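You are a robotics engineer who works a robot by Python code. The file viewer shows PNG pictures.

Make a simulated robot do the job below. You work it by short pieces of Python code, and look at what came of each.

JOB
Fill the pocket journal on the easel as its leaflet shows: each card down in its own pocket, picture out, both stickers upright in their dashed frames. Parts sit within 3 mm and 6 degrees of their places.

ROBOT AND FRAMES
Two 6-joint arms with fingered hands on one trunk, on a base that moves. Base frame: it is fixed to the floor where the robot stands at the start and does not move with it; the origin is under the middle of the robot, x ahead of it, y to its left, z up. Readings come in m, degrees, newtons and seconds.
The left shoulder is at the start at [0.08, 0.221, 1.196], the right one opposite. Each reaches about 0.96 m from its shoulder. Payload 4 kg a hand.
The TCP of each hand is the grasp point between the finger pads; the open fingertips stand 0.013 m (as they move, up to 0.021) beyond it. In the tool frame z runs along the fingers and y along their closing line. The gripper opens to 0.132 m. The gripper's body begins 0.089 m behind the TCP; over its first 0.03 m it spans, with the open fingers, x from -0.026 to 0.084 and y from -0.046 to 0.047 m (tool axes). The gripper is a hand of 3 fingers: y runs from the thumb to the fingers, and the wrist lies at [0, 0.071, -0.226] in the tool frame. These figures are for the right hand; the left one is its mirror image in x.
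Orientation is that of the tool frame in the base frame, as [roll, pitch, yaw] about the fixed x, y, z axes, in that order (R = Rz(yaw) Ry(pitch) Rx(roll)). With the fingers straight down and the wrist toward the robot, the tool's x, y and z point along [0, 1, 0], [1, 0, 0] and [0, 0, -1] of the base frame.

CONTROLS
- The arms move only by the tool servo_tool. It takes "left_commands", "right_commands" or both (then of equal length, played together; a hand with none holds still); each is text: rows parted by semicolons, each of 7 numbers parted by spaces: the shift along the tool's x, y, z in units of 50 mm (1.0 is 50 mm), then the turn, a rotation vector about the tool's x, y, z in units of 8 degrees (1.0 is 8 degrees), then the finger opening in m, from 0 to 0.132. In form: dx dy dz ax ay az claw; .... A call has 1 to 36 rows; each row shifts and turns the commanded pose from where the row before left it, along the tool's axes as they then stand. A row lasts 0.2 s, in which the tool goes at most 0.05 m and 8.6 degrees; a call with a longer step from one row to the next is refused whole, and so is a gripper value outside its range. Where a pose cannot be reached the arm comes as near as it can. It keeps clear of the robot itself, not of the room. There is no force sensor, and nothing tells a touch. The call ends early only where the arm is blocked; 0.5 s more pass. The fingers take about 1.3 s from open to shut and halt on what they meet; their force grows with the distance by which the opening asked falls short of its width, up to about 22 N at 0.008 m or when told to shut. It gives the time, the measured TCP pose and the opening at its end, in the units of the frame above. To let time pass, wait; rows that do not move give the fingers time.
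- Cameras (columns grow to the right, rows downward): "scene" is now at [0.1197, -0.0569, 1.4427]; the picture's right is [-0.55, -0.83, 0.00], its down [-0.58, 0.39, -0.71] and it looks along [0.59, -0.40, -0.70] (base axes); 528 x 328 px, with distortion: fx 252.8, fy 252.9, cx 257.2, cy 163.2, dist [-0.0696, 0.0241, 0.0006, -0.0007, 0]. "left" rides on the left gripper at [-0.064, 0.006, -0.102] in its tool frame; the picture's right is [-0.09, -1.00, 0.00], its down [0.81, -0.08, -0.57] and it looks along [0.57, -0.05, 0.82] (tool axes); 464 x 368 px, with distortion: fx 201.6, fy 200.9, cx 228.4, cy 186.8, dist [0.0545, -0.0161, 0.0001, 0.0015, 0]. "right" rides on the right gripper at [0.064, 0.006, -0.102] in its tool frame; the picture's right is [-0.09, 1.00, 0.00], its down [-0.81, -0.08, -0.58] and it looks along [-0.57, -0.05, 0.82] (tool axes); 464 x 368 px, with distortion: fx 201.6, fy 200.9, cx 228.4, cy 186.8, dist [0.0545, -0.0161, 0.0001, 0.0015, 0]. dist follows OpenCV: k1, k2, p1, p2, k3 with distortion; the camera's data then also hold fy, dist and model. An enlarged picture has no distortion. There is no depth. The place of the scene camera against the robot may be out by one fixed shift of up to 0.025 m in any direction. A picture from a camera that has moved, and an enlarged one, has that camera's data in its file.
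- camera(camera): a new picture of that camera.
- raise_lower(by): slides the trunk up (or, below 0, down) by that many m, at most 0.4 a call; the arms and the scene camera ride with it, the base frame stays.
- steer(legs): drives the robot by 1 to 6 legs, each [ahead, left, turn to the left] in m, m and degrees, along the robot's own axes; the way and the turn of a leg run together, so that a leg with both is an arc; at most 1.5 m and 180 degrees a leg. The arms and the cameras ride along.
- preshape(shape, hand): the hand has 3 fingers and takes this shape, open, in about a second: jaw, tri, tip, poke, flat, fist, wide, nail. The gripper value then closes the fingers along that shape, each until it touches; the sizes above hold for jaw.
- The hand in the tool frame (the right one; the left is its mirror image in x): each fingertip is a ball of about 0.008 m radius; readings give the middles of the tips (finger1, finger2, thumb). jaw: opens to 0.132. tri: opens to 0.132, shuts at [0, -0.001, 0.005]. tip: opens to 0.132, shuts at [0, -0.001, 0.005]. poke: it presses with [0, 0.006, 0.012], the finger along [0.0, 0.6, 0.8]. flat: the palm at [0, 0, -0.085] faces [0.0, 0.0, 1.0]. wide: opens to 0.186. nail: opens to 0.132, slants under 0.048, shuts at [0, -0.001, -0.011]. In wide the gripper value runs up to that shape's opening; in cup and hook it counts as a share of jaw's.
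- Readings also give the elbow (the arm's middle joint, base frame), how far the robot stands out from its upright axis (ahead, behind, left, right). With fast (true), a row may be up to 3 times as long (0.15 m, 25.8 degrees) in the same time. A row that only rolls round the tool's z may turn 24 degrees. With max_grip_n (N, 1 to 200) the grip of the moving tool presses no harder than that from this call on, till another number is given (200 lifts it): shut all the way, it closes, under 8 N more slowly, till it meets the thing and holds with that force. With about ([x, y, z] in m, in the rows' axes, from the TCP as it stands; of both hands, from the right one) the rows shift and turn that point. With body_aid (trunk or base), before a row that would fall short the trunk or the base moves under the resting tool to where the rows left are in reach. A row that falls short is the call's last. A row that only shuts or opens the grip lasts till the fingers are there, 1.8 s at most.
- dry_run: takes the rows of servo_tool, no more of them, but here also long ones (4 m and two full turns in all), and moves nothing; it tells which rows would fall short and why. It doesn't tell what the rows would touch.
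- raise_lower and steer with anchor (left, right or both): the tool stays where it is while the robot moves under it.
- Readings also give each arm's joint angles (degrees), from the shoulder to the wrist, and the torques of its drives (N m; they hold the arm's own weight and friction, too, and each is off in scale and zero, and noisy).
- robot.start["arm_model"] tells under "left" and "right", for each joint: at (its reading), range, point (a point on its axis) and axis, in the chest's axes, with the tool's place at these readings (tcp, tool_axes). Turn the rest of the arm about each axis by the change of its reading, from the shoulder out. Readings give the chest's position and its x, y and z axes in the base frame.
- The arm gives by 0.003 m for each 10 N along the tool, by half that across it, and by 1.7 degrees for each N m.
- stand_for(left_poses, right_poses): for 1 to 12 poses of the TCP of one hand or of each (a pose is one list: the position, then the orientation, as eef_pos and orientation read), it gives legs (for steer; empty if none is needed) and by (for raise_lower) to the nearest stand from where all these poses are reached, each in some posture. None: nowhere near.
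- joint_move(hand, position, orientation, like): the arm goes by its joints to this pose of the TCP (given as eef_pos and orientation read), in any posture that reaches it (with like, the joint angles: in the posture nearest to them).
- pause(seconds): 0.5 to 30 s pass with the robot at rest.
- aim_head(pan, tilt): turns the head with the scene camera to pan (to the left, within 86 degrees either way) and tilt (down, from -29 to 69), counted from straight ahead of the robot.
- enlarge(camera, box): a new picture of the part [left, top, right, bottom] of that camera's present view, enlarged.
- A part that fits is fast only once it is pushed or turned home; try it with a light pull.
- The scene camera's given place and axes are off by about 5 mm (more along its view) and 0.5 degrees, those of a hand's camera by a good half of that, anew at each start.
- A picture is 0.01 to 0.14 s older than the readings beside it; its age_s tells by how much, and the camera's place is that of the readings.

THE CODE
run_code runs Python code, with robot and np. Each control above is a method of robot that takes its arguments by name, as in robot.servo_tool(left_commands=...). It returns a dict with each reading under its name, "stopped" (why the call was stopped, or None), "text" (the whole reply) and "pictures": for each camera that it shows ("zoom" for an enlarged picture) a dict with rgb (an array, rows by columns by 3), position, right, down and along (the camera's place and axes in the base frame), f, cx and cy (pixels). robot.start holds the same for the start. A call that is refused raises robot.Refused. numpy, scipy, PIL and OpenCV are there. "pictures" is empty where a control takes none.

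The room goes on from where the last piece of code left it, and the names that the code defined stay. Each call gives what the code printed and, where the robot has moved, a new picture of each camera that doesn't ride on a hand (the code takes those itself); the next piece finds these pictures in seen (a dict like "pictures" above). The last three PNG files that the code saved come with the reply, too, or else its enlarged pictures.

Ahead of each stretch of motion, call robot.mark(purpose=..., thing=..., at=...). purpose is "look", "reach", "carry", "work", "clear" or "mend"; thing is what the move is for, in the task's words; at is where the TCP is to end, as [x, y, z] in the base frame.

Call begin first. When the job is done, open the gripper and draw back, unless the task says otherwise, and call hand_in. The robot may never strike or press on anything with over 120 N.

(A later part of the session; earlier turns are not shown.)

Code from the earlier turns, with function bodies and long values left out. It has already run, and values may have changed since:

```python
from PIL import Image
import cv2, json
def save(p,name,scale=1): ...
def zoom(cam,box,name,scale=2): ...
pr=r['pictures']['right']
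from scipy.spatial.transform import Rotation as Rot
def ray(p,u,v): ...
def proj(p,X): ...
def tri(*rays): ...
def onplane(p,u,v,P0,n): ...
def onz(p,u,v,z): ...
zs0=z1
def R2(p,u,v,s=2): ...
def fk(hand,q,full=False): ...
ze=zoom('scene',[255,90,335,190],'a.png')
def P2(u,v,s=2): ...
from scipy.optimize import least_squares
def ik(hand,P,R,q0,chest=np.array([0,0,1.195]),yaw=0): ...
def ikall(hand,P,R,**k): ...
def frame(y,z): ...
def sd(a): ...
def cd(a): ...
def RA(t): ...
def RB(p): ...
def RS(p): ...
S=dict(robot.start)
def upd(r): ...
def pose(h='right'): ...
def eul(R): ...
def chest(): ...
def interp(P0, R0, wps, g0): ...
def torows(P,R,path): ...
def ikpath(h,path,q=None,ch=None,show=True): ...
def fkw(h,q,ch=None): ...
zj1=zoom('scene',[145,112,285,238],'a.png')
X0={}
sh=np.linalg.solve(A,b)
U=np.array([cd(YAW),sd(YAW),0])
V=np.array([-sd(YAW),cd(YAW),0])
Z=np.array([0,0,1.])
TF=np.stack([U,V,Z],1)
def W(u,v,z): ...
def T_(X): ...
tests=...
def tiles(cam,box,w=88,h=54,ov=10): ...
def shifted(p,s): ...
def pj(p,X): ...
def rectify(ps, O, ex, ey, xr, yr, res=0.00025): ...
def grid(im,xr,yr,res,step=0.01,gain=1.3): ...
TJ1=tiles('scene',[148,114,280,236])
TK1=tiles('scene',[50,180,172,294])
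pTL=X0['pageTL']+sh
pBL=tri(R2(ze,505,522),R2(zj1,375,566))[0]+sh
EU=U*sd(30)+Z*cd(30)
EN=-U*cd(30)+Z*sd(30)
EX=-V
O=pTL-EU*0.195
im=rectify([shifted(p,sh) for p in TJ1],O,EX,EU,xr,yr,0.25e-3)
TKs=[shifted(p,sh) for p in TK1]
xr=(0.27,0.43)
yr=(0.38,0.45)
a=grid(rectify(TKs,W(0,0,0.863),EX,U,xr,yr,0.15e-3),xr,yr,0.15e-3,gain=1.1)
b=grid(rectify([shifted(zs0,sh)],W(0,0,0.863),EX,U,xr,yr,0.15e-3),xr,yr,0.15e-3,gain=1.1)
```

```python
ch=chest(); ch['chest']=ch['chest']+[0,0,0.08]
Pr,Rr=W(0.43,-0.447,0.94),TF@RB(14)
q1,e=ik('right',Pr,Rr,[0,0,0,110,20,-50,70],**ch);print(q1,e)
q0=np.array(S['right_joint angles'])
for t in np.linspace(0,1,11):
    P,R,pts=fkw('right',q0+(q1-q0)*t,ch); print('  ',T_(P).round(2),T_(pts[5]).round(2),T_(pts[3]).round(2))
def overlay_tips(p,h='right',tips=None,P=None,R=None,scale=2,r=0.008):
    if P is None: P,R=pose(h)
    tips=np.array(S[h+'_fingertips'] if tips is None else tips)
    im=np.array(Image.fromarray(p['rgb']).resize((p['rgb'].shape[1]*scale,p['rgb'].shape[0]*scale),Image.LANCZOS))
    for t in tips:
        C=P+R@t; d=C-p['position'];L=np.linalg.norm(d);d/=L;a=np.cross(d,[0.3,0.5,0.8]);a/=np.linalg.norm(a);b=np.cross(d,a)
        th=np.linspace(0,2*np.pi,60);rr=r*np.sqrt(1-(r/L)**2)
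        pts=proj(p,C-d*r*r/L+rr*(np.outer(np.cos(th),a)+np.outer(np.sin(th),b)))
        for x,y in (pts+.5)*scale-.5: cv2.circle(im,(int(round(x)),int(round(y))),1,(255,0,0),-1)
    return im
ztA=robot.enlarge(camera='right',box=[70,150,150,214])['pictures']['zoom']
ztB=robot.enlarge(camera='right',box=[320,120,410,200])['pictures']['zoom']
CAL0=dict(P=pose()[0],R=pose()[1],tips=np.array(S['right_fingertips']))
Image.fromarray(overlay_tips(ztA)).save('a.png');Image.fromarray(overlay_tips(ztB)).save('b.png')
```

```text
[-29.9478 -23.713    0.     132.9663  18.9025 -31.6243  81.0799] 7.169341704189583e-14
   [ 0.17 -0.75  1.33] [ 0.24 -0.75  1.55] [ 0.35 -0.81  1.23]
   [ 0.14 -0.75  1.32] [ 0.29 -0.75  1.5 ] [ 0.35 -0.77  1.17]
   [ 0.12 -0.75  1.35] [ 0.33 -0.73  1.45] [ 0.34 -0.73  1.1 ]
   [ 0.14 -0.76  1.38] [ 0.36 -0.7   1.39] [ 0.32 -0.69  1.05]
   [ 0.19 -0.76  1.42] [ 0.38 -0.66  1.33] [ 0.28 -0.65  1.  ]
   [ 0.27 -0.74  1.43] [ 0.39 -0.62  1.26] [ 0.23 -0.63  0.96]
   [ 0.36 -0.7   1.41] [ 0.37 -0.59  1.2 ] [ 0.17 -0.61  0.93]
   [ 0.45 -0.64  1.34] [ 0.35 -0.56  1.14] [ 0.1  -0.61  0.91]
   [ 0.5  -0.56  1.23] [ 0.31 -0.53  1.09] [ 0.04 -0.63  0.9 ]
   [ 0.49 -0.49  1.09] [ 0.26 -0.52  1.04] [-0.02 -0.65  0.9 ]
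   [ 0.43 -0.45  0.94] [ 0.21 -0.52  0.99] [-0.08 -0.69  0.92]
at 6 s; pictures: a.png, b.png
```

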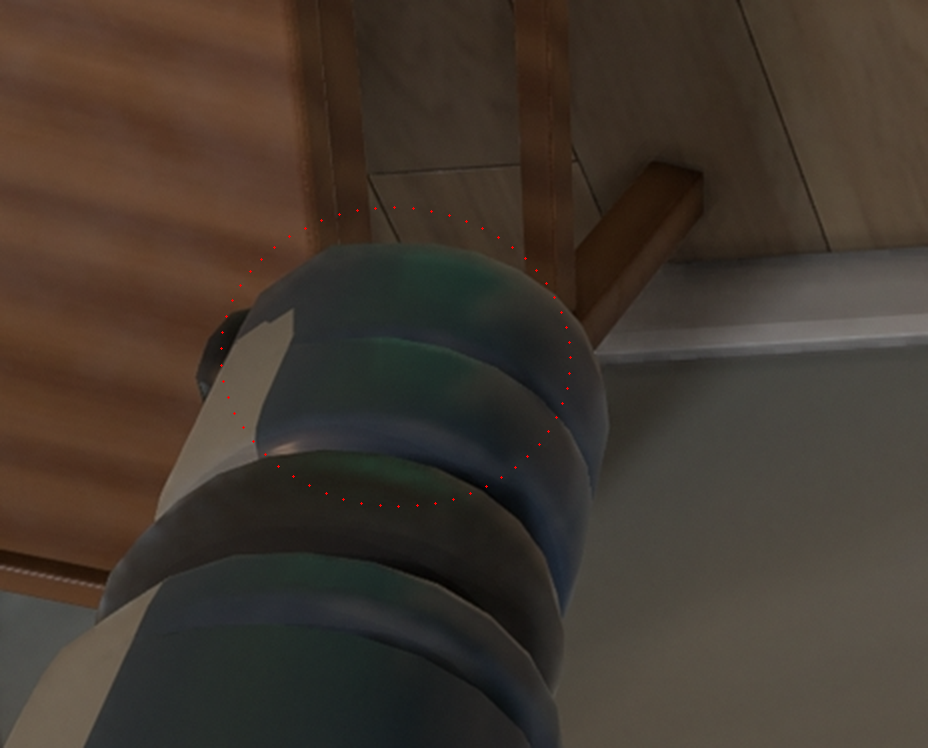

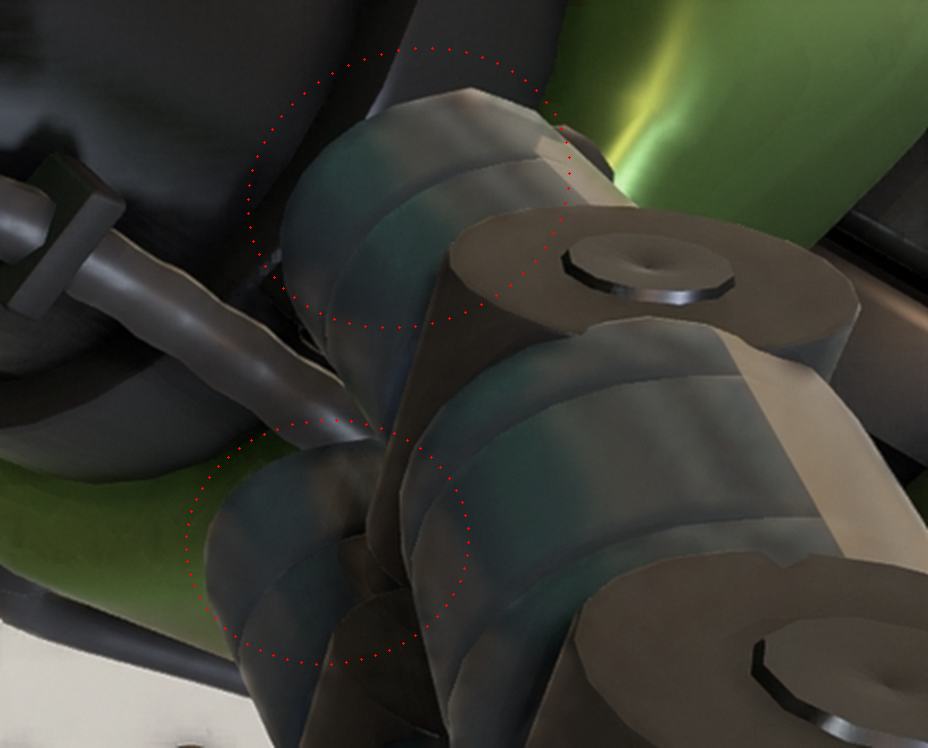

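```python
def jpath(h,qf,g,ch,maxd=0.046,maxa=8.0,N=400):
    ts=np.linspace(0,1,N); out=[]; P0,R0,_=fkw(h,qf(0),ch); last=None
    for t in ts[1:]:
        P,R,_=fkw(h,qf(t),ch)
        if np.linalg.norm(P-P0)>maxd or np.degrees(Rot.from_matrix(R0.T@R).magnitude())>maxa:
            out.append(last); P0,R0=last[0],last[1]
        last=(P,R,g,t)
    out.append(last); return out
def qf(t):
    s=np.full(7,t); s[1]=1-(1-t)**1.7; s[0]=1-(1-t)**1.3
    return q0+(q1-q0)*s
jp=jpath('right',qf,0.046,ch); print(len(jp))
for P,R,g,t in jp[::2]:
    pts=fkw('right',qf(t),ch)[2]; print(round(t,2),T_(P).round(2),T_(pts[5]).round(2),T_(pts[3]).round(2),np.delete(qf(t),2).round(0))
print(T_(ch['chest']))
```

```text
36
0.03 [ 0.16 -0.75  1.32] [ 0.26 -0.75  1.53] [ 0.35 -0.8   1.2 ] [ 28.  73. 130.  21. 111. -12.]
0.08 [ 0.15 -0.75  1.31] [ 0.3  -0.75  1.49] [ 0.35 -0.77  1.15] [ 24.  65. 131.  21. 104.  -8.]
0.13 [ 0.14 -0.75  1.31] [ 0.33 -0.74  1.45] [ 0.34 -0.74  1.1 ] [ 21.  57. 131.  21.  97.  -3.]
0.18 [ 0.14 -0.75  1.31] [ 0.36 -0.73  1.4 ] [ 0.32 -0.71  1.06] [ 17.  49. 131.  21.  89.   2.]
0.23 [ 0.14 -0.75  1.32] [ 0.37 -0.71  1.36] [ 0.29 -0.69  1.02] [ 13.  42. 131.  21.  82.   7.]
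0.28 [ 0.16 -0.75  1.34] [ 0.38 -0.69  1.31] [ 0.26 -0.67  0.99] [ 10.  35. 131.  20.  75.  12.]
0.33 [ 0.18 -0.75  1.35] [ 0.39 -0.66  1.27] [ 0.23 -0.65  0.96] [  6.  28. 131.  20.  67.  16.]
0.38 [ 0.21 -0.75  1.35] [ 0.38 -0.64  1.23] [ 0.2  -0.64  0.94] [  3.  22. 131.  20.  60.  21.]
0.43 [ 0.25 -0.74  1.36] [ 0.38 -0.62  1.19] [ 0.16 -0.63  0.93] [ -1.  16. 131.  20.  53.  26.]
0.48 [ 0.3  -0.72  1.35] [ 0.37 -0.6   1.16] [ 0.12 -0.62  0.91] [ -4.  10. 132.  20.  45.  31.]
0.53 [ 0.34 -0.7   1.33] [ 0.35 -0.58  1.13] [ 0.09 -0.62  0.9 ] [ -7.   4. 132.  20.  37.  36.]
0.58 [ 0.38 -0.67  1.3 ] [ 0.33 -0.57  1.1 ] [ 0.05 -0.62  0.9 ] [-11.  -1. 132.  20.  29.  41.]
0.64 [ 0.42 -0.64  1.26] [ 0.31 -0.55  1.07] [ 0.02 -0.63  0.9 ] [-14.  -6. 132.  20.  21.  46.]
0.7 [ 0.45 -0.6   1.22] [ 0.29 -0.54  1.05] [-0.01 -0.64  0.9 ] [-17. -10. 132.  20.  13.  52.]
0.76 [ 0.46 -0.56  1.16] [ 0.27 -0.53  1.03] [-0.03 -0.65  0.9 ] [-20. -15. 132.  19.   4.  58.]
0.82 [ 0.47 -0.52  1.1 ] [ 0.25 -0.53  1.01] [-0.05 -0.66  0.91] [-23. -18. 132.  19.  -5.  64.]
0.89 [ 0.46 -0.48  1.03] [ 0.23 -0.52  1.  ] [-0.07 -0.68  0.91] [-26. -21. 133.  19. -15.  70.]
0.96 [ 0.44 -0.46  0.97] [ 0.21 -0.52  1.  ] [-0.08 -0.69  0.92] [-29. -23. 133.  19. -26.  77.]
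[-0.058  -0.411   1.2753]
at 6 s; pictures: none, as the robot has not moved
```

```python
robot.mark(purpose='reach',thing='orange card',at=Pr.round(3).tolist())
r=upd(robot.raise_lower(by=0.08)); print(r['stopped'],S['chest position'],S['right_eef_pos'],S['right_joint angles'])
ch=chest(); q0=np.array(S['right_joint angles']); q1,e=ik('right',Pr,Rr,q1,**ch)
jp=jpath('right',qf,0.046,ch,maxd=0.048,maxa=8.3); path=[p[:3] for p in jp]; print(len(path))
P,R=pose(); rows=torows(P,R,path)
print(robot.dry_run(right_commands=rows)['text'])
```

```text
None [-0.016, -0.4134, 1.2735] [0.2472, -0.7319, 1.3252] [30.3, 77.5, 0.0, 130.0, 21.0, 114.9, -14.9]
34
every row is in reach
right fingertips at the last pose, as now bent (base frame): [[0.488, -0.472, 0.951], [0.482, -0.473, 0.928], [0.469, -0.324, 0.94]]
at 8 s; pictures: scene
```

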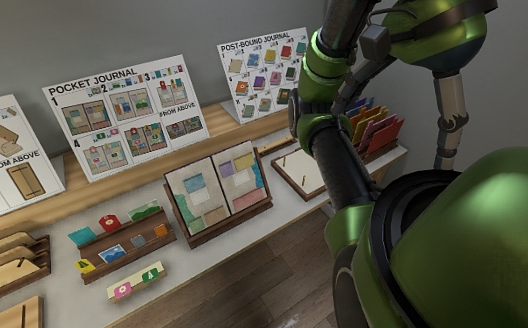

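```python
TJ2=tiles('scene',[160,134,276,240]); TK2=tiles('scene',[66,196,182,306])
r=upd(robot.servo_tool(right_commands=rows)); print(r['stopped'],T_(S['right_eef_pos']),S['right_orientation'],eul(Rr),S['right_joint angles'],S['right_grip_width'],S['right_fingertips'],S['chest position'])
print(r['pictures'].keys())
def hc(name='a.png',h='right',scale=2):
    p=robot.camera(camera=h)['pictures'][h]; p['P'],p['R']=pose(h); p['tips']=np.array(S[h+'_fingertips']); save(p,name,scale); return p
h1=hc()
```

```text
None [ 0.4299 -0.4459  0.9402] [-179.9, -76.1, 5.7] [180.0, -76.0, 5.799999999999995] [-29.9, -23.9, 0.0, 133.5, 18.8, -31.6, 81.0] 0.0461 [[0.0121, 0.0316, 0.005], [-0.0123, 0.0314, 0.0044], [-0.0008, -0.0325, 0.0045]] [-0.0177, -0.413, 1.2734]
dict_keys([])
at 15 s; pictures: scene, a.png
```

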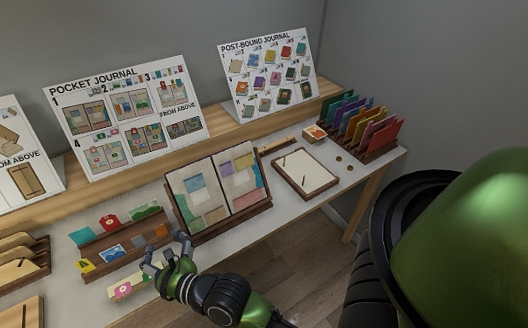

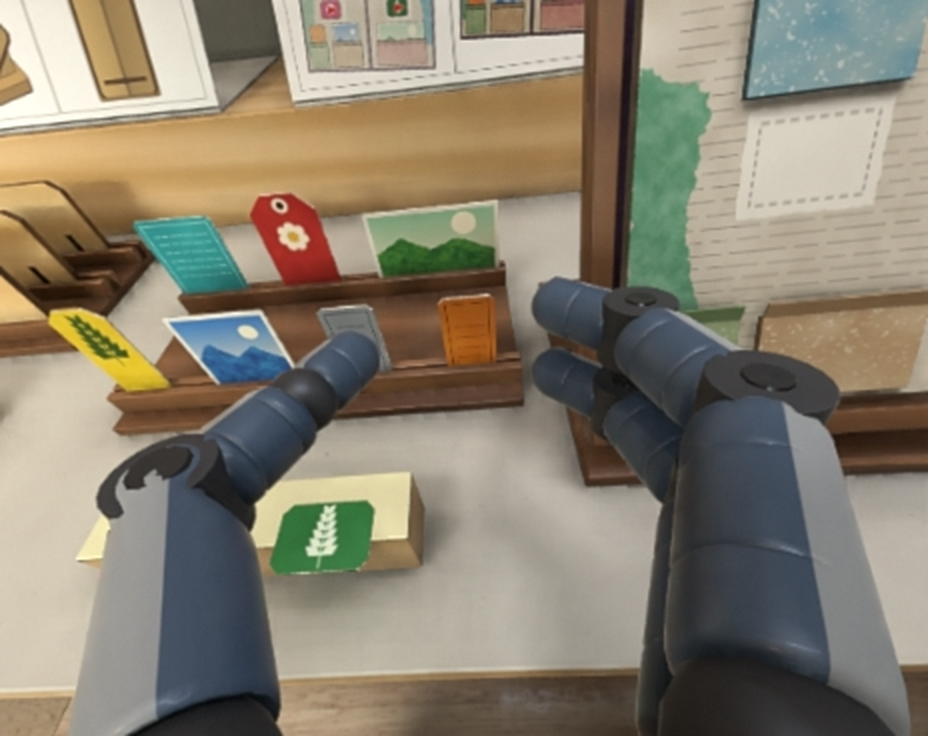

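```python
zh1=robot.enlarge(camera='scene',box=[128,222,228,310])['pictures']['zoom']
P,R=pose()
xr=(-0.09,0.09);yr=(-0.16,0.03)
im=rectify([shifted(zh1,sh)],P+R[:,0]*0.012,R[:,1],R[:,2],xr,yr,0.25e-3)
Image.fromarray(grid(im,xr,yr,0.25e-3,gain=1.6)).save('a.png')
ztC=robot.enlarge(camera='right',box=[140,150,220,214])['pictures']['zoom']
ztD=robot.enlarge(camera='right',box=[250,132,340,204])['pictures']['zoom']
Image.fromarray(overlay_tips(ztC)).save('b.png');Image.fromarray(overlay_tips(ztD)).save('c.png')
CAL1=dict(P=P,R=R,tips=np.array(S['right_fingertips']))
```

```text
at 15 s; pictures: a.png, b.png, c.png
```

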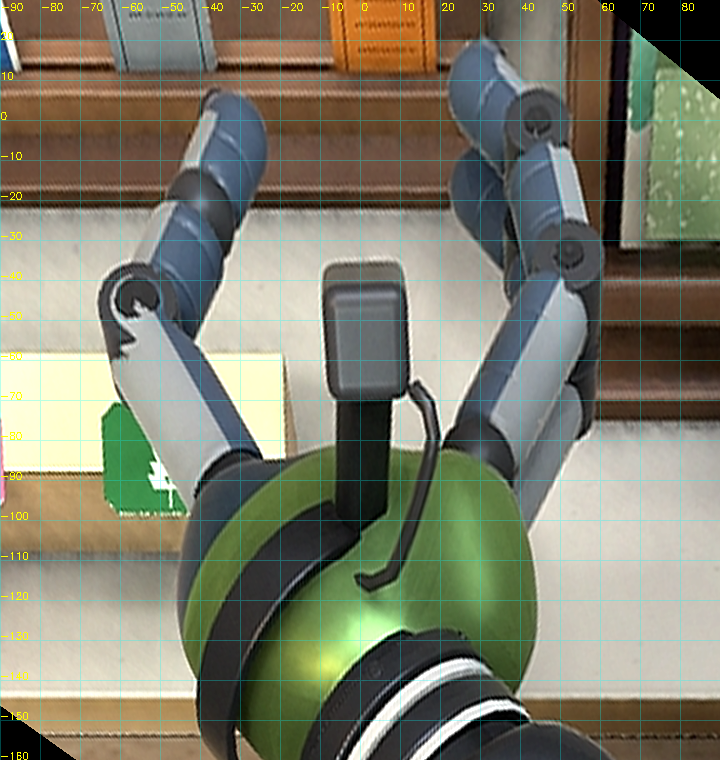

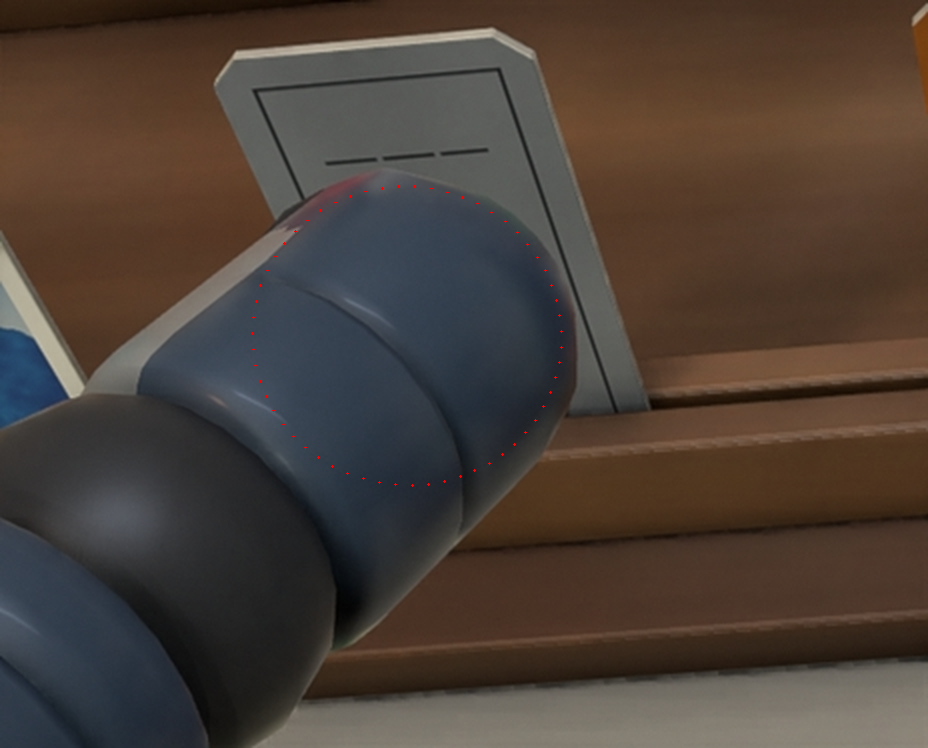

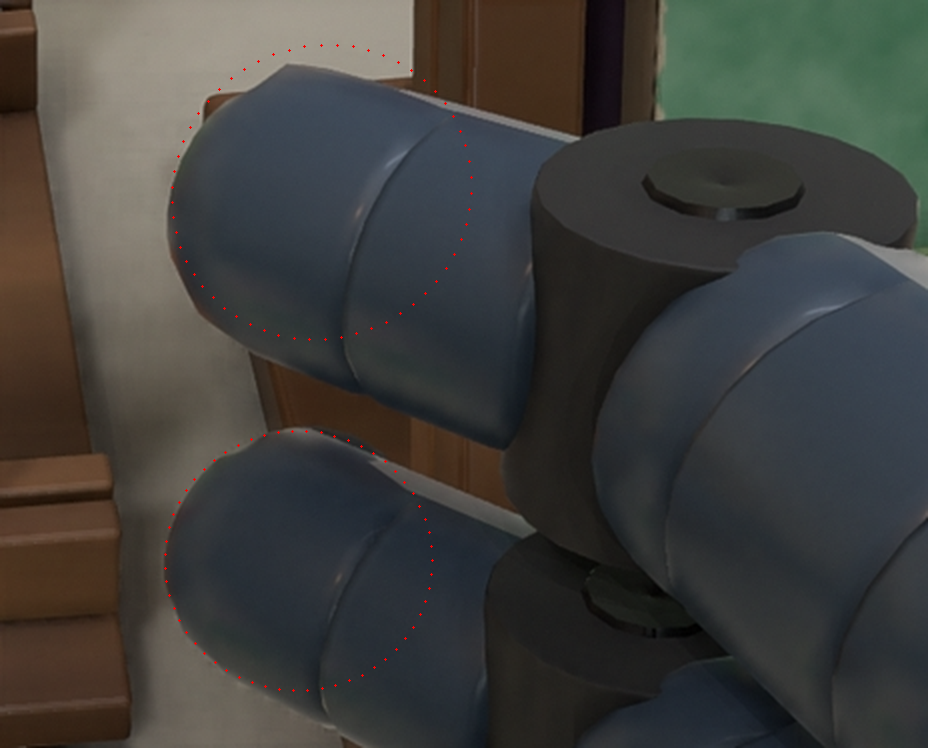

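```python
def htiles(box,w=116,h=92,hand='right'):
    ts=tiles(hand,box,w,h,14)
    for p in ts: p['P'],p['R']=pose(hand)
    return ts
TH1=htiles([20,0,464,300]); print(len(TH1))
xr=(0.21,0.52);yr=(0.83,0.925)
a=grid(rectify(TH1,W(0.519,0,0),EX,Z,xr,yr),xr,yr,0.25e-3,gain=1)
b=grid(rectify(TH1,W(0.619,0,0),EX,Z,xr,yr),xr,yr,0.25e-3,gain=1)
Image.fromarray(np.vstack([a,b])).save('a.png')
xr=(-0.03,0.13);yr=(-0.03,0.15)
Image.fromarray(grid(rectify(TH1,O,EX,EU,xr,yr,0.2e-3),xr,yr,0.2e-3,gain=1)).save('b.png')
xr=(0.27,0.43);yr=(0.38,0.45)
Image.fromarray(grid(rectify(TH1,W(0,0,0.863),EX,U,xr,yr,0.15e-3),xr,yr,0.15e-3,gain=1)).save('c.png')
print(T_(O),T_(h1['position']))
```

```text
20
[ 0.4605 -0.5166  0.8656] [ 0.3467 -0.4524  1.0269]
at 15 s; pictures: a.png, b.png, c.png
```

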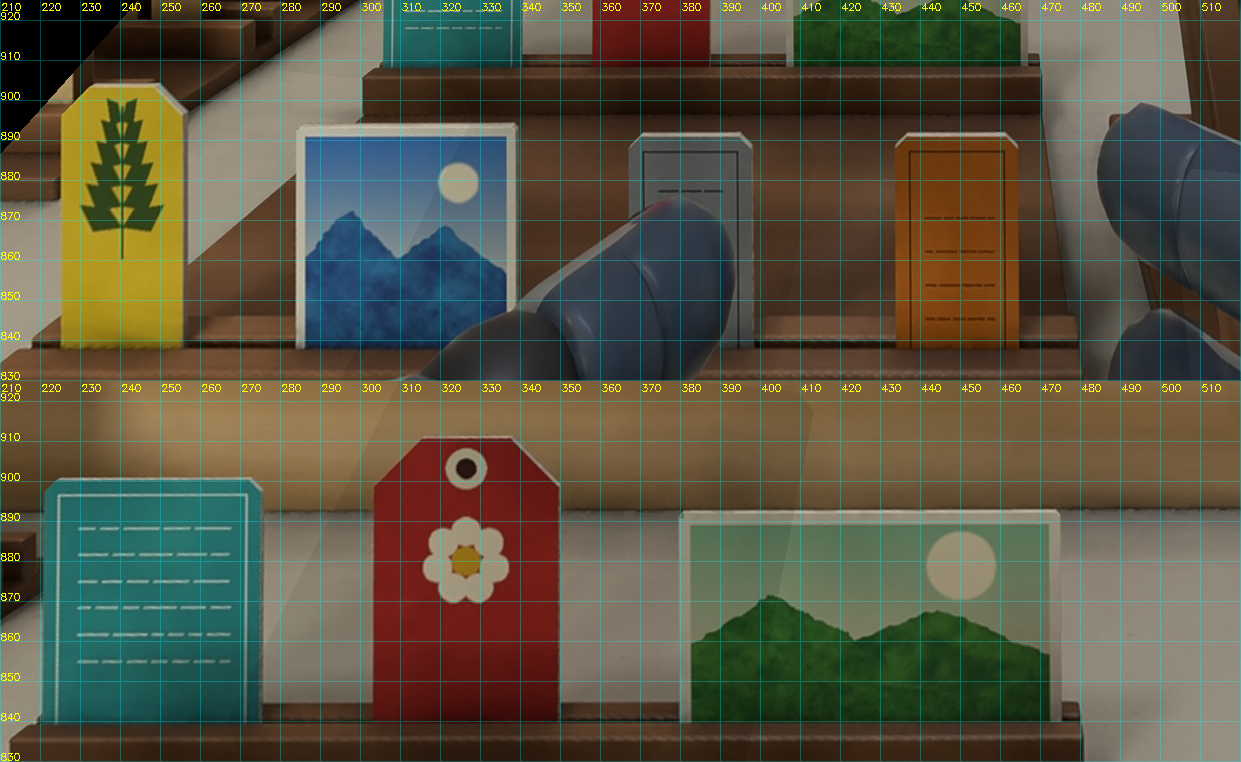

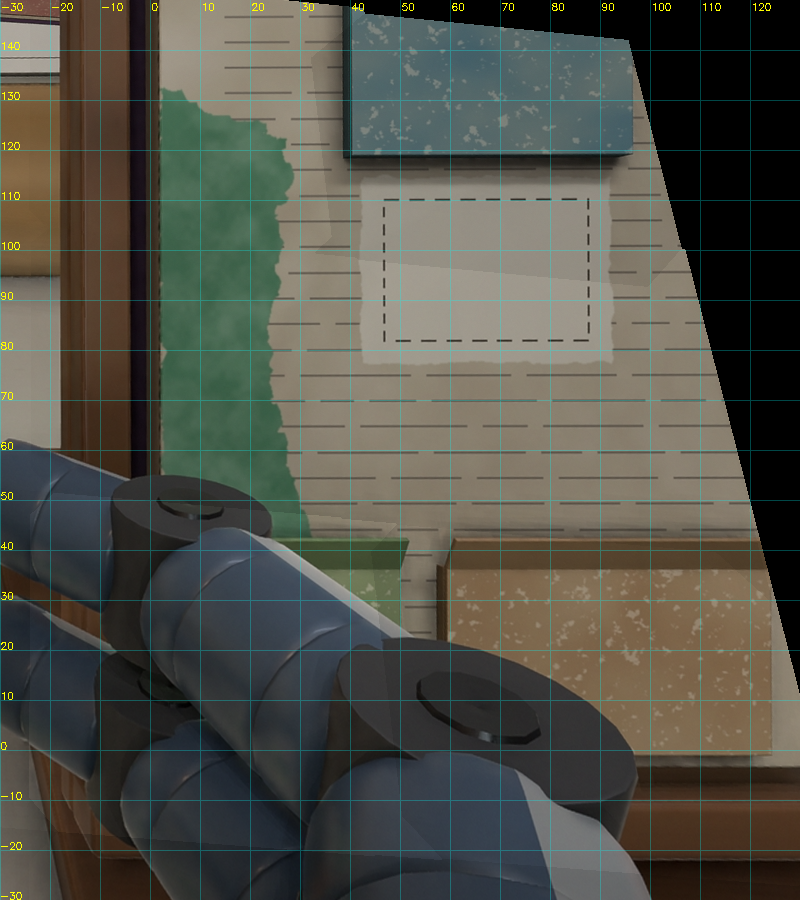

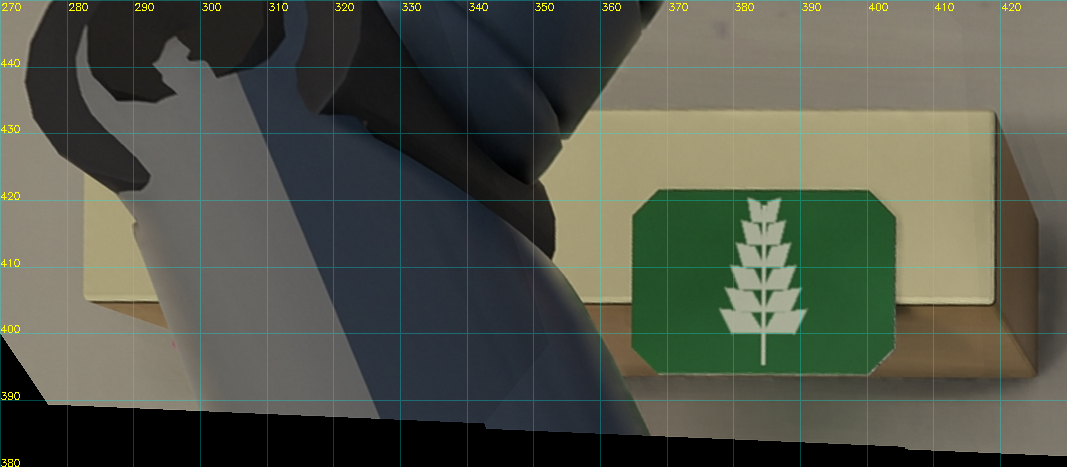

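```python
def camR(p):
    A=np.stack([p['right'],p['down'],p['along']],1);u,_,vt=np.linalg.svd(A);return u@vt
r=robot.camera(camera='right'); print(r['text']); print([k for k in r if k not in('text','pictures')])
for p,P,R in ((h1,h1['P'],h1['R']),(pr,np.array(robot.start['right_eef_pos']),Rot.from_euler('xyz',robot.start['right_orientation'],degrees=True).as_matrix()),(ztA,CAL0['P'],CAL0['R'])):
    print(R.T@(p['position']-P)); print(R.T@camR(p))
```

```text
taken
['stopped', 'taken']
[ 0.0642  0.0065 -0.1017]
[[-0.0922 -0.815  -0.5721]
 [ 0.9957 -0.0765 -0.0514]
 [-0.0018 -0.5744  0.8186]]
[ 0.0638  0.0066 -0.1004]
[[-0.0933 -0.8145 -0.5726]
 [ 0.9956 -0.0756 -0.0548]
 [ 0.0013 -0.5752  0.818 ]]
[ 0.0619  0.0074 -0.1013]
[[-0.0931 -0.8148 -0.5723]
 [ 0.9957 -0.0765 -0.053 ]
 [-0.0006 -0.5747  0.8184]]
at 15 s; pictures: none, as the robot has not moved
```

```python
HE_R=Rot.from_matrix([h1['R'].T@camR(h1),CAL0['R'].T@camR(ztA),Rot.from_euler('xyz',robot.start['right_orientation'],degrees=True).as_matrix().T@camR(pr)]).mean().as_matrix()
HE_t=np.array([0.064,0.006,-0.102])
def place(p,P,R,t=None,Rc=None):
    t=HE_t if t is None else t; Rc=HE_R if Rc is None else Rc
    q=dict(p);A=R@Rc;q['position']=P+R@t;q['right'],q['down'],q['along']=A.T;return q
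cont=[(ztA,[0,-0.075,0.004],[(380,243),(440,246),(500,264),(545,289),(580,322),(600,360),(608,410)]),
(ztB,[0.012,0.074,0.005],[(470,88),(420,98),(366,120),(320,155),(293,195),(282,240),(287,285)]),
(ztB,[-0.012,0.074,0.005],[(320,442),(260,465),(220,500),(206,540),(208,585)]),
(ztC,[0,-0.032,0.004],[(380,169),(430,177),(480,198),(520,228),(555,270),(575,315),(577,370)]),
(ztD,[0.012,0.031,0.005],[(290,65),(245,92),(205,130),(178,170),(167,215),(172,262),(200,310)]),
(ztD,[-0.012,0.031,0.005],[(305,428),(260,437),(215,462),(180,500),(165,550),(172,600),(200,645)])]
def resid(x):
    out=[]
    for p,C,pts in cont:
        q=place(p,np.zeros(3),np.eye(3),HE_t+x[:3])
        for uv in pts:
            o,d=R2(q,*uv); out.append(np.linalg.norm(np.cross(np.array(C)-o,d))-x[3])
    return np.array(out)*1000
s=least_squares(resid,[0,0,0,0.008]); print(s.x*1000,s.fun.round(2))
s2=least_squares(lambda x:resid(np.r_[x,0.008]),[0,0,0]); print(s2.x*1000,s2.fun.round(2))
```

```text
[ 0.1386 -0.0358  2.0401  8.3606] [ 0.45  0.15 -0.02  0.03  0.15  0.17  0.18 -0.19 -0.41 -0.38 -0.21 -0.11
 -0.08 -0.01  0.31  0.27  0.31 -0.07 -0.45  0.9   0.36 -0.09 -0.34 -0.32
 -0.15 -0.08 -0.42 -0.62 -0.45 -0.01  0.27  0.44  0.36  0.04 -0.01  0.03
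  0.22  0.17 -0.04 -0.34]
[0.2706 0.0701 1.2314] [ 0.61  0.2  -0.06 -0.02  0.12  0.18  0.3   0.06 -0.32 -0.43 -0.34 -0.25
 -0.17 -0.    0.32  0.14  0.14 -0.21 -0.47  1.02  0.44 -0.01 -0.23 -0.15
  0.11  0.3  -0.3  -0.56 -0.4   0.08  0.42  0.66  0.7   0.11 -0.02 -0.
  0.23  0.27  0.2   0.07]
at 15 s; pictures: none, as the robot has not moved
```

```python
HE_t=np.array([0.0642,0.006,-0.1004])
G=np.array([0,-0.0005,0.0045])
def Rz(a): return Rot.from_euler('z',a,degrees=True).as_matrix()
def at(Gw,R): return np.asarray(Gw)-R@G
CMD={'P':Pr.copy(),'R':Rr.copy(),'g':0.046}
def go(wps,dry=False,h='right',check=True,**kw):
    path=wps if len(wps[0])==3 else interp(CMD['P'],CMD['R'],wps,CMD['g'])
    rows=torows(CMD['P'],CMD['R'],path)
    if check:
        qs=ikpath(h,path,show=False); dq=np.abs(np.diff(np.vstack([S[h+'_joint angles'],qs]),axis=0)).max()
        print('rows',len(path),'max dq %.1f'%dq,'end',np.delete(qs[-1],2).round(0),'J6 range',qs[:,5].min().round(0),qs[:,5].max().round(0),'elbow max',qs[:,3].max().round(0))
    if dry: print(robot.dry_run(right_commands=rows)['text']); return path
    r=upd(robot.servo_tool(right_commands=rows,**kw))
    CMD['P'],CMD['R'],CMD['g']=path[-1]
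    P,R=pose()
    print('stopped',r['stopped'],'t',S['clock'],'err mm (u,v,z)',(T_(P-CMD['P'])*1000).round(1),'deg',np.degrees(T_(Rot.from_matrix(R@CMD['R'].T).as_rotvec())).round(2),'grip',S['right_grip_width'],S['right_fingertips'])
    return r
def look(box=None,name='a.png',scale=2):
    p=robot.camera(camera='right')['pictures']['right'] if box is None else robot.enlarge(camera='right',box=box)['pictures']['zoom']
    if name: save(p,name,scale)
    return place(p,CMD['P'],CMD['R'])
def ht(box,w=116,h=92): return [place(p,CMD['P'],CMD['R']) for p in tiles('right',box,w,h,14)]
TH1c=[place(p,Pr,Rr) for p in TH1]
Rg=TF@RB(12); Ry=Rz(-8)@Rg
Gor=W(0.5173,-0.4487,0.8768)
Ppre=at(Gor+0.003*V,Ry)-0.032*Ry[:,2]+0.004*Z
robot.mark(purpose='reach',thing='orange card',at=at(Gor,Rg).round(3).tolist())
go([(Ppre,Ry,0.040,0.03)])
h2=look()
TH2=ht([130,100,400,290])
xr=(0.385,0.525);yr=(0.83,0.905)
Image.fromarray(grid(rectify(TH2,W(0.5166,0,0),EX,Z,xr,yr,0.125e-3),xr,yr,0.125e-3,step=0.005,gain=1)).save('b.png')
```

```text
rows 3 max dq 8.0 end [-32. -16. 118.   0. -21.  98.] J6 range -28.0 -21.0 elbow max 128.0
stopped None t 16.7 err mm (u,v,z) [ 1.5  1.6 -0.2] deg [ 0.17 -0.13  0.18] grip 0.0401 [[0.0119, 0.0282, 0.005], [-0.0113, 0.0284, 0.0053], [0.0007, -0.0292, 0.0043]]
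at 17 s; pictures: scene, a.png, b.png
```

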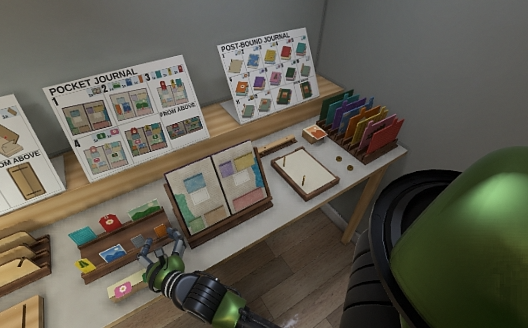

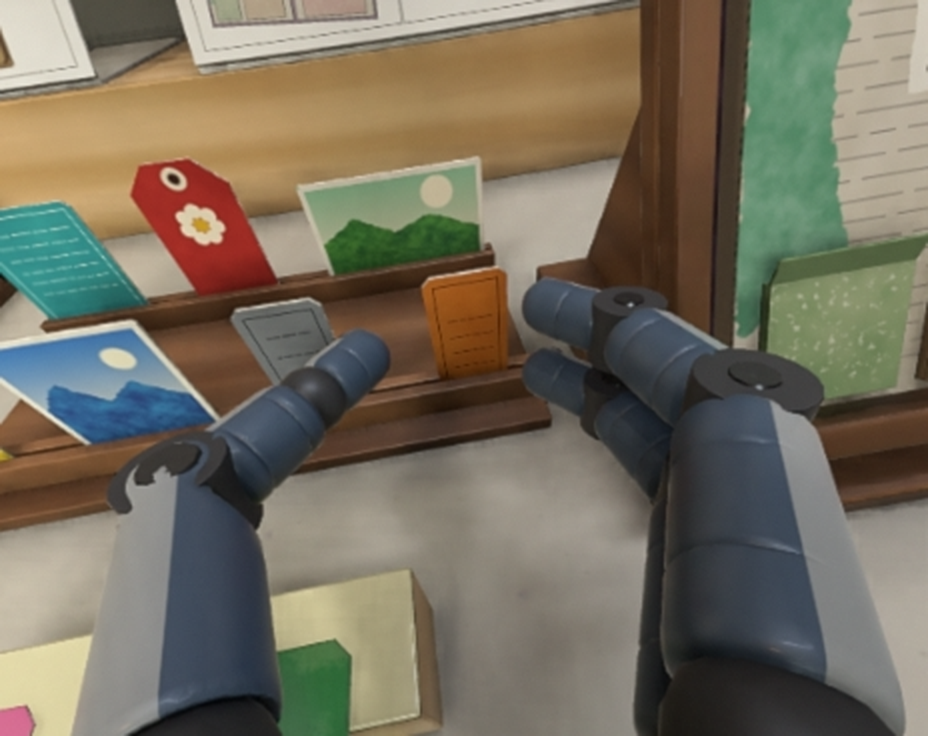

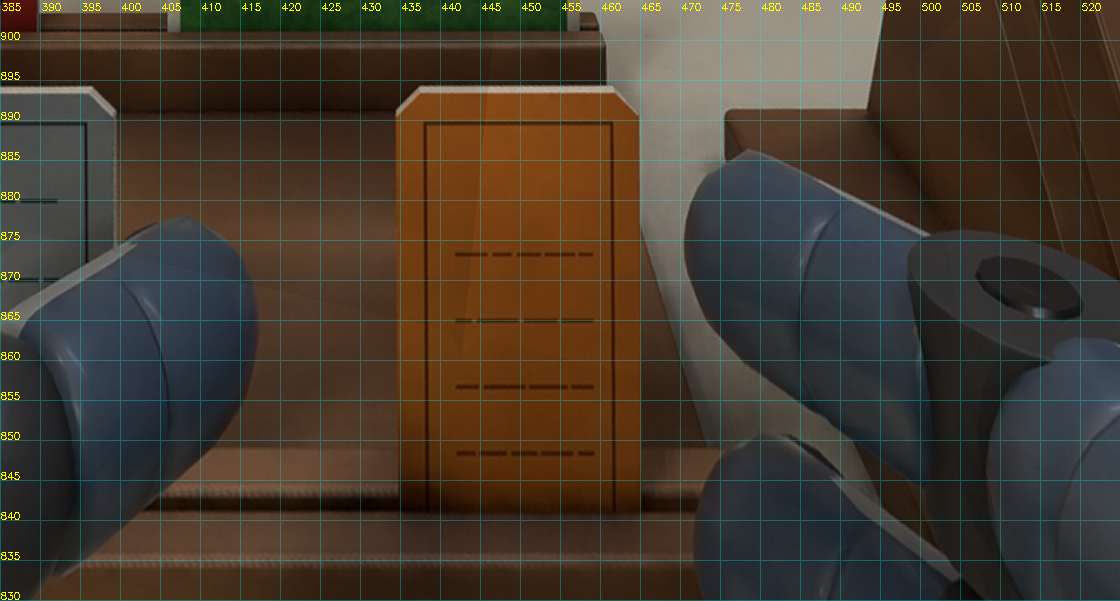

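```python
I3=np.eye(3);O3=np.zeros(3)
for p,c,o in ((h1,(768,377),(838,392)),(h2,(756,374),(822,392))):
    q=place(p,O3,I3)
    for x in (0.021,0.023): print(x,onplane(q,*P2(*c),[x,0,0],[1,0,0]),onplane(q,*P2(*o),[x,0,0],[1,0,0]))
TH2=ht([250,0,464,260])
xr=(-0.03,0.06);yr=(0.0,0.11)
O1=O+0.0032*EN-0.002*EU+0.0005*EX
ims=[grid(rectify(T,O1,EX,EU,xr,yr,0.2e-3),xr,yr,0.2e-3,step=0.005,gain=1.2) for T in (TH1c,TH2)]
Image.fromarray(np.hstack(ims)).save('a.png')
z=zoom('scene',[135,205,205,275],'b.png')
```

```text
0.021 [ 0.021   0.0522 -0.0461] [ 0.021   0.059  -0.0509]
0.023 [ 0.023   0.05   -0.0486] [ 0.023   0.0566 -0.0531]
0.021 [ 0.021   0.051  -0.0451] [ 0.021   0.057  -0.0506]
0.023 [ 0.023   0.0489 -0.0476] [ 0.023   0.0546 -0.0529]
at 17 s; pictures: a.png, b.png
```

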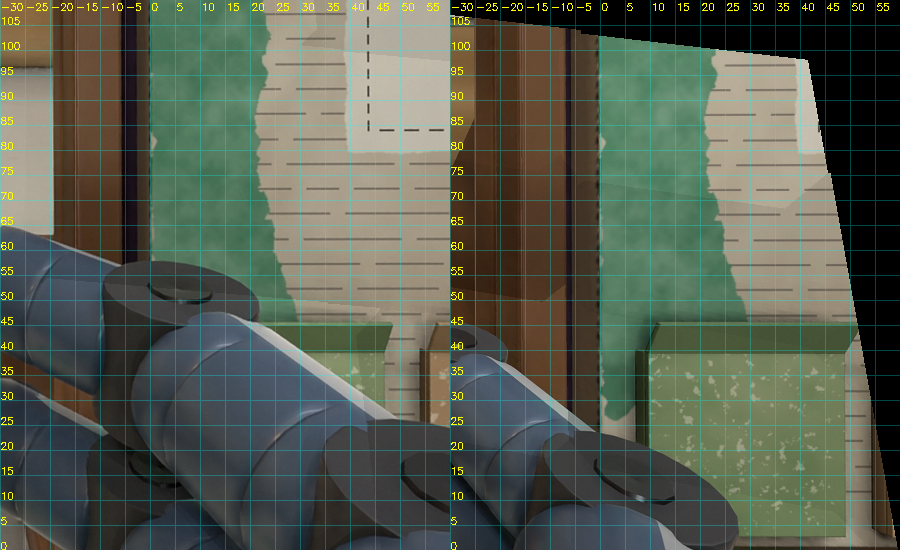

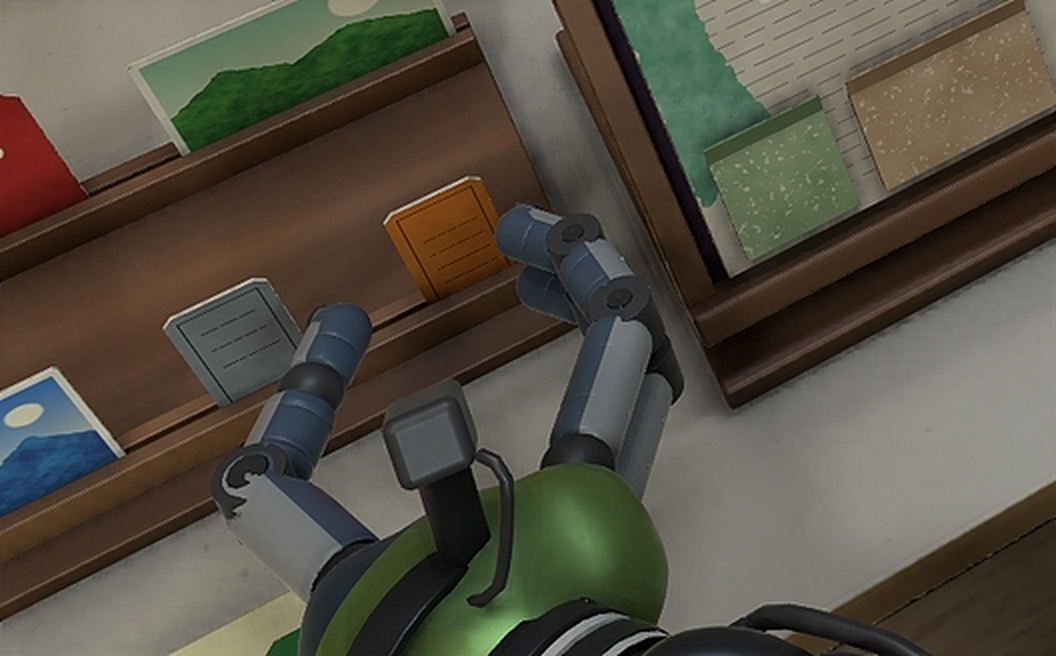

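```python
Gor=W(0.5168,-0.4496,0.8763)
go([(at(Gor+0.003*V,Ry),Ry,0.040,0.012)])
h3=look()
z=zoom('scene',[145,205,205,262],'b.png')
```

```text
rows 3 max dq 4.4 end [-28. -13. 113.  12. -20.  86.] J6 range -21.0 -20.0 elbow max 116.0
stopped None t 18.2 err mm (u,v,z) [ 0.9  0.7 -0.4] deg [ 0.16 -0.02  0.08] grip 0.0401 [[0.0119, 0.0282, 0.005], [-0.0113, 0.0284, 0.0053], [0.0007, -0.0292, 0.0043]]
at 18 s; pictures: scene, a.png, b.png
```

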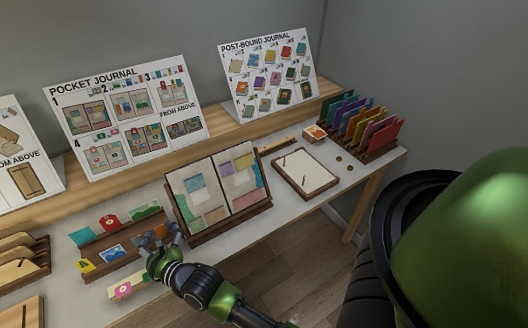

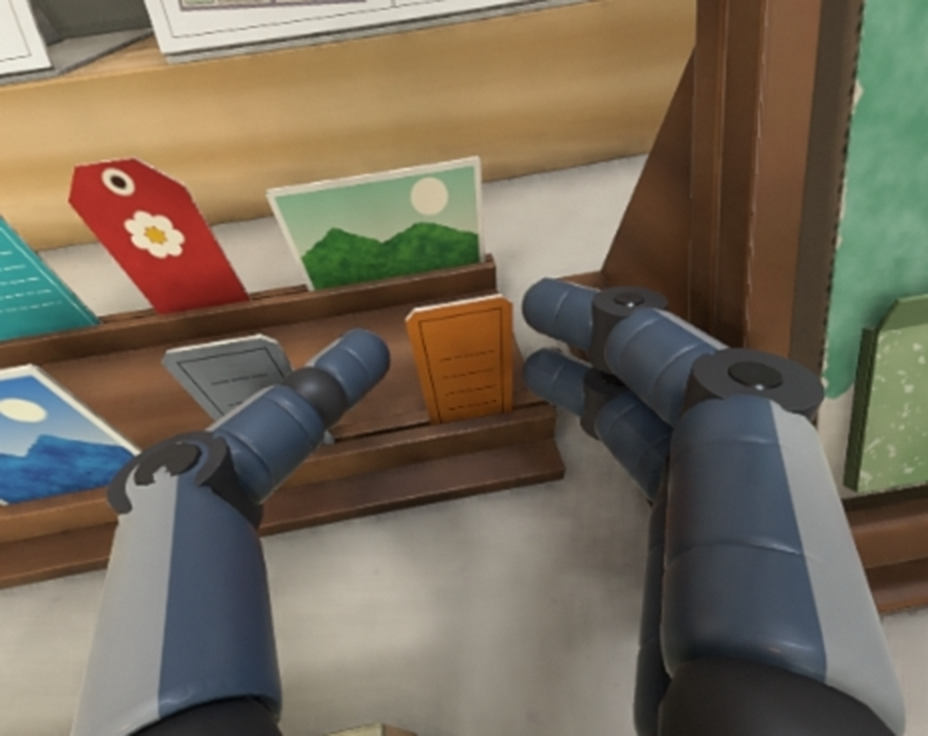

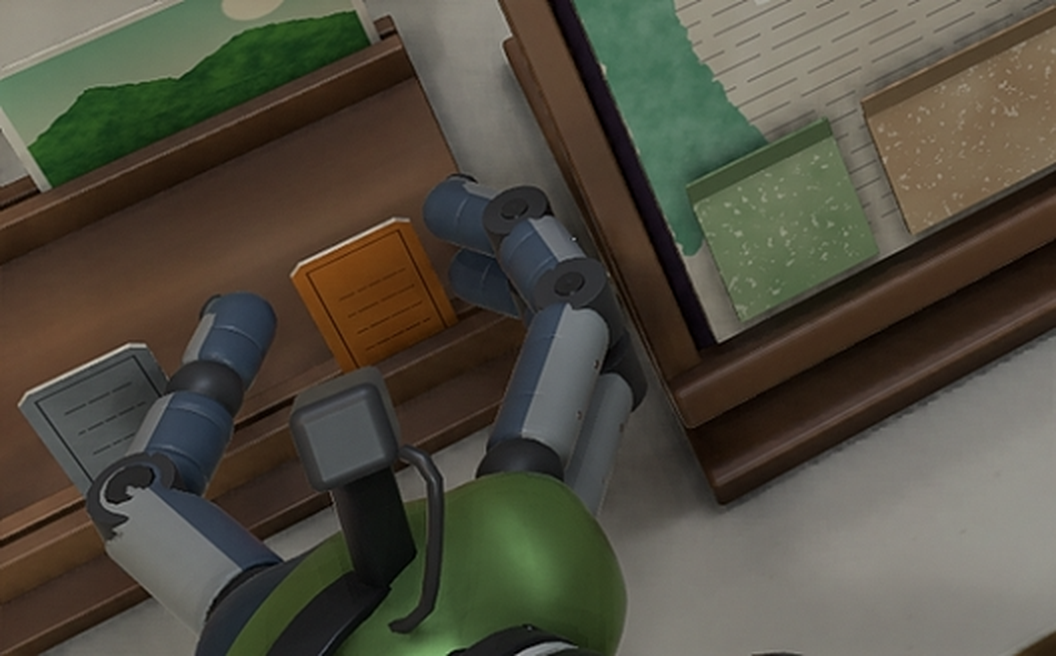

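```python
from scipy.ndimage import gaussian_filter1d
def edge(ps,O,ex,ey,x0,yr,win=0.0015,res=0.05e-3,show=False):
    # strongest edge across ex near x0, averaged over yr along ey
    im=rectify(ps,O,ex,ey,(x0-win-0.0005,x0+win+0.0005),yr,res).astype(float).mean(0)
    g=np.linalg.norm(gaussian_filter1d(im,0.12e-3/res,axis=0,order=1),axis=1); xs=x0-win-0.0005+np.arange(len(g))*res
    ok=np.abs(xs-x0)<=win; i=np.argmax(g*ok); a,b,c=g[i-1:i+2]
    if show: print([(round(xs[j]*1000,2),round(g[j],1)) for j in range(1,len(g)-1) if g[j]>g[j-1] and g[j]>=g[j+1] and g[j]>0.15*g[i]])
    return xs[i]+res*0.5*(a-c)/(a-2*b+c)
T3=ht([190,135,270,220],80,64)
for T,nm in ((T3,'h3'),):
    for yr in ((0.88,0.889),(0.848,0.858)):
        l=edge(T,W(0.5162,0,0),EX,Z,0.4346,yr,show=True); r_=edge(T,W(0.5162,0,0),EX,Z,0.4646,yr,show=True); print(nm,l,r_,r_-l)
    print(edge(T,W(0.5162,0,0),Z,EX,0.8935,(0.44,0.46),0.002,show=True))
```

```text
[(np.float64(433.9), np.float64(5.5))]
[(np.float64(464.25), np.float64(15.6))]
h3 0.43391440758680083 0.4642373302591875 0.030322922672386676
[(np.float64(434.1), np.float64(4.6))]
[(np.float64(464.45), np.float64(5.9))]
h3 0.43410810724475596 0.46442973614474525 0.030321628899989295
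[(np.float64(893.45), np.float64(24.2)), (np.float64(894.4), np.float64(26.6))]
0.8943767761290019
at 18 s; pictures: 115_zoom.png, 116_zoom.png
```

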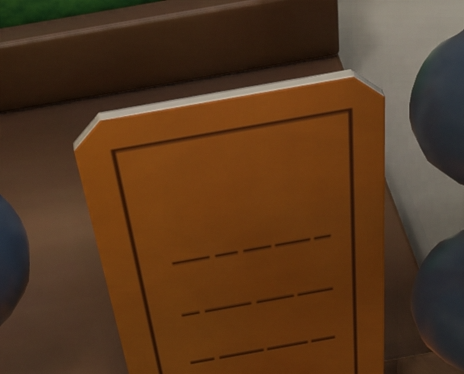

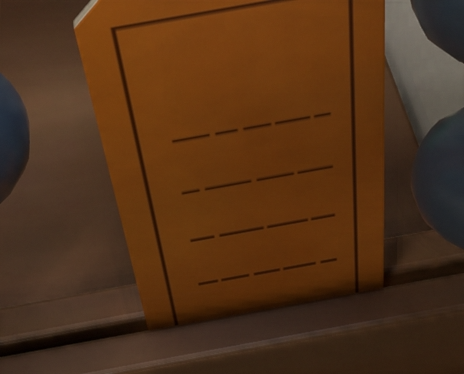

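```python
Gor=W(0.5162,-0.4405,0.8768)
Pg=at(Gor,Rg)
go([(Pg,Rg,0.036,0.002,2.7),(Pg,Rg,0.0,0.01)],max_grip_n=7)
h4=look()
z=zoom('scene',[145,205,205,262],'b.png')
```

```text
rows 4 max dq 11.5 end [-22. -13. 114.  42. -26.  56.] J6 range -26.0 -21.0 elbow max 114.0
stopped None t 20.2 err mm (u,v,z) [-0.9  1.5 -0.5] deg [-0.11  0.2  -0.19] grip 0.0255 [[0.0123, 0.019, 0.0054], [-0.0116, 0.0208, 0.004], [-0.0003, -0.0201, 0.0039]]
at 20 s; pictures: scene, a.png, b.png
```

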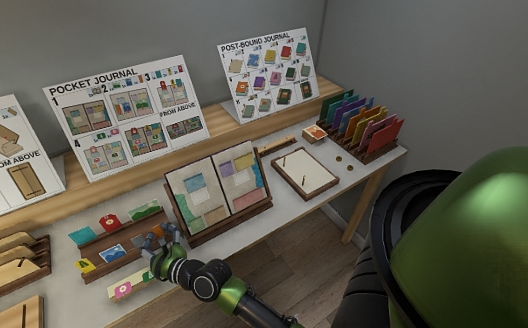

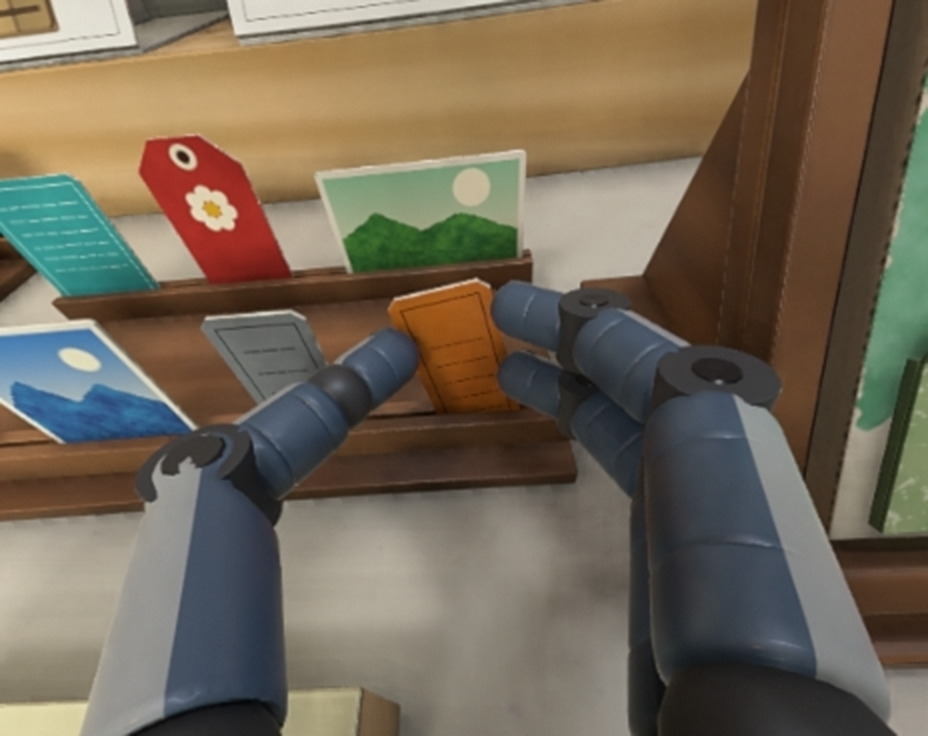

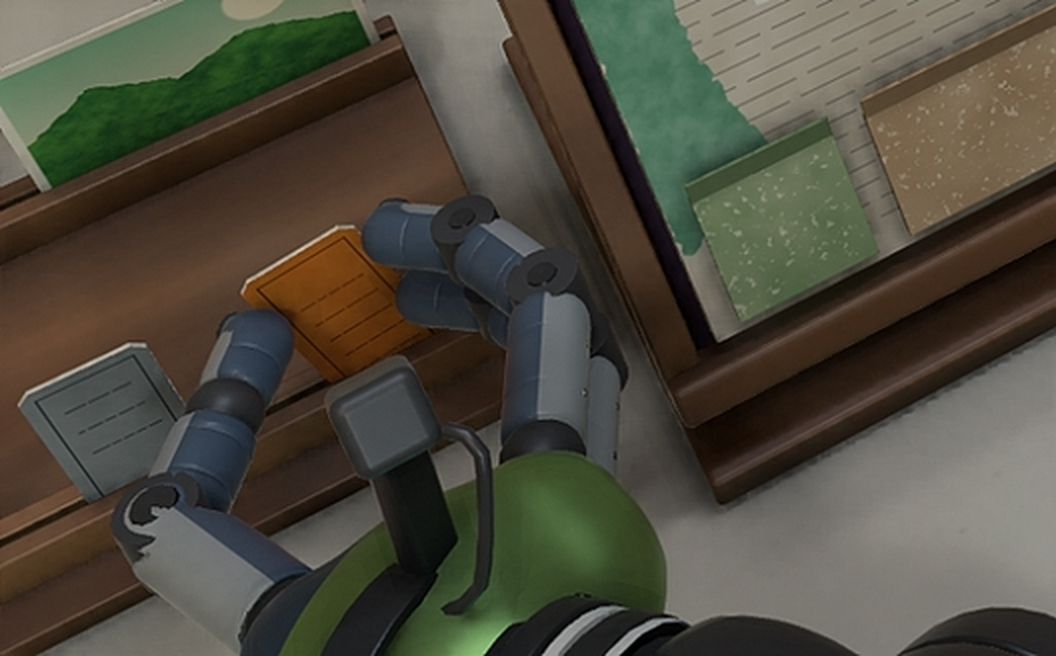

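```python
zc=look([180,130,280,215],'a.png')
T4=[zc]
xr=(0.41,0.475);yr=(0.835,0.905)
Image.fromarray(grid(rectify(T4,W(0.5155,0,0),EX,Z,xr,yr,0.08e-3),xr,yr,0.08e-3,step=0.005,gain=1.2)).save('b.png')
zs4=zoom('scene',[150,220,185,245],'c.png')
```

```text
at 20 s; pictures: a.png, b.png, c.png
```

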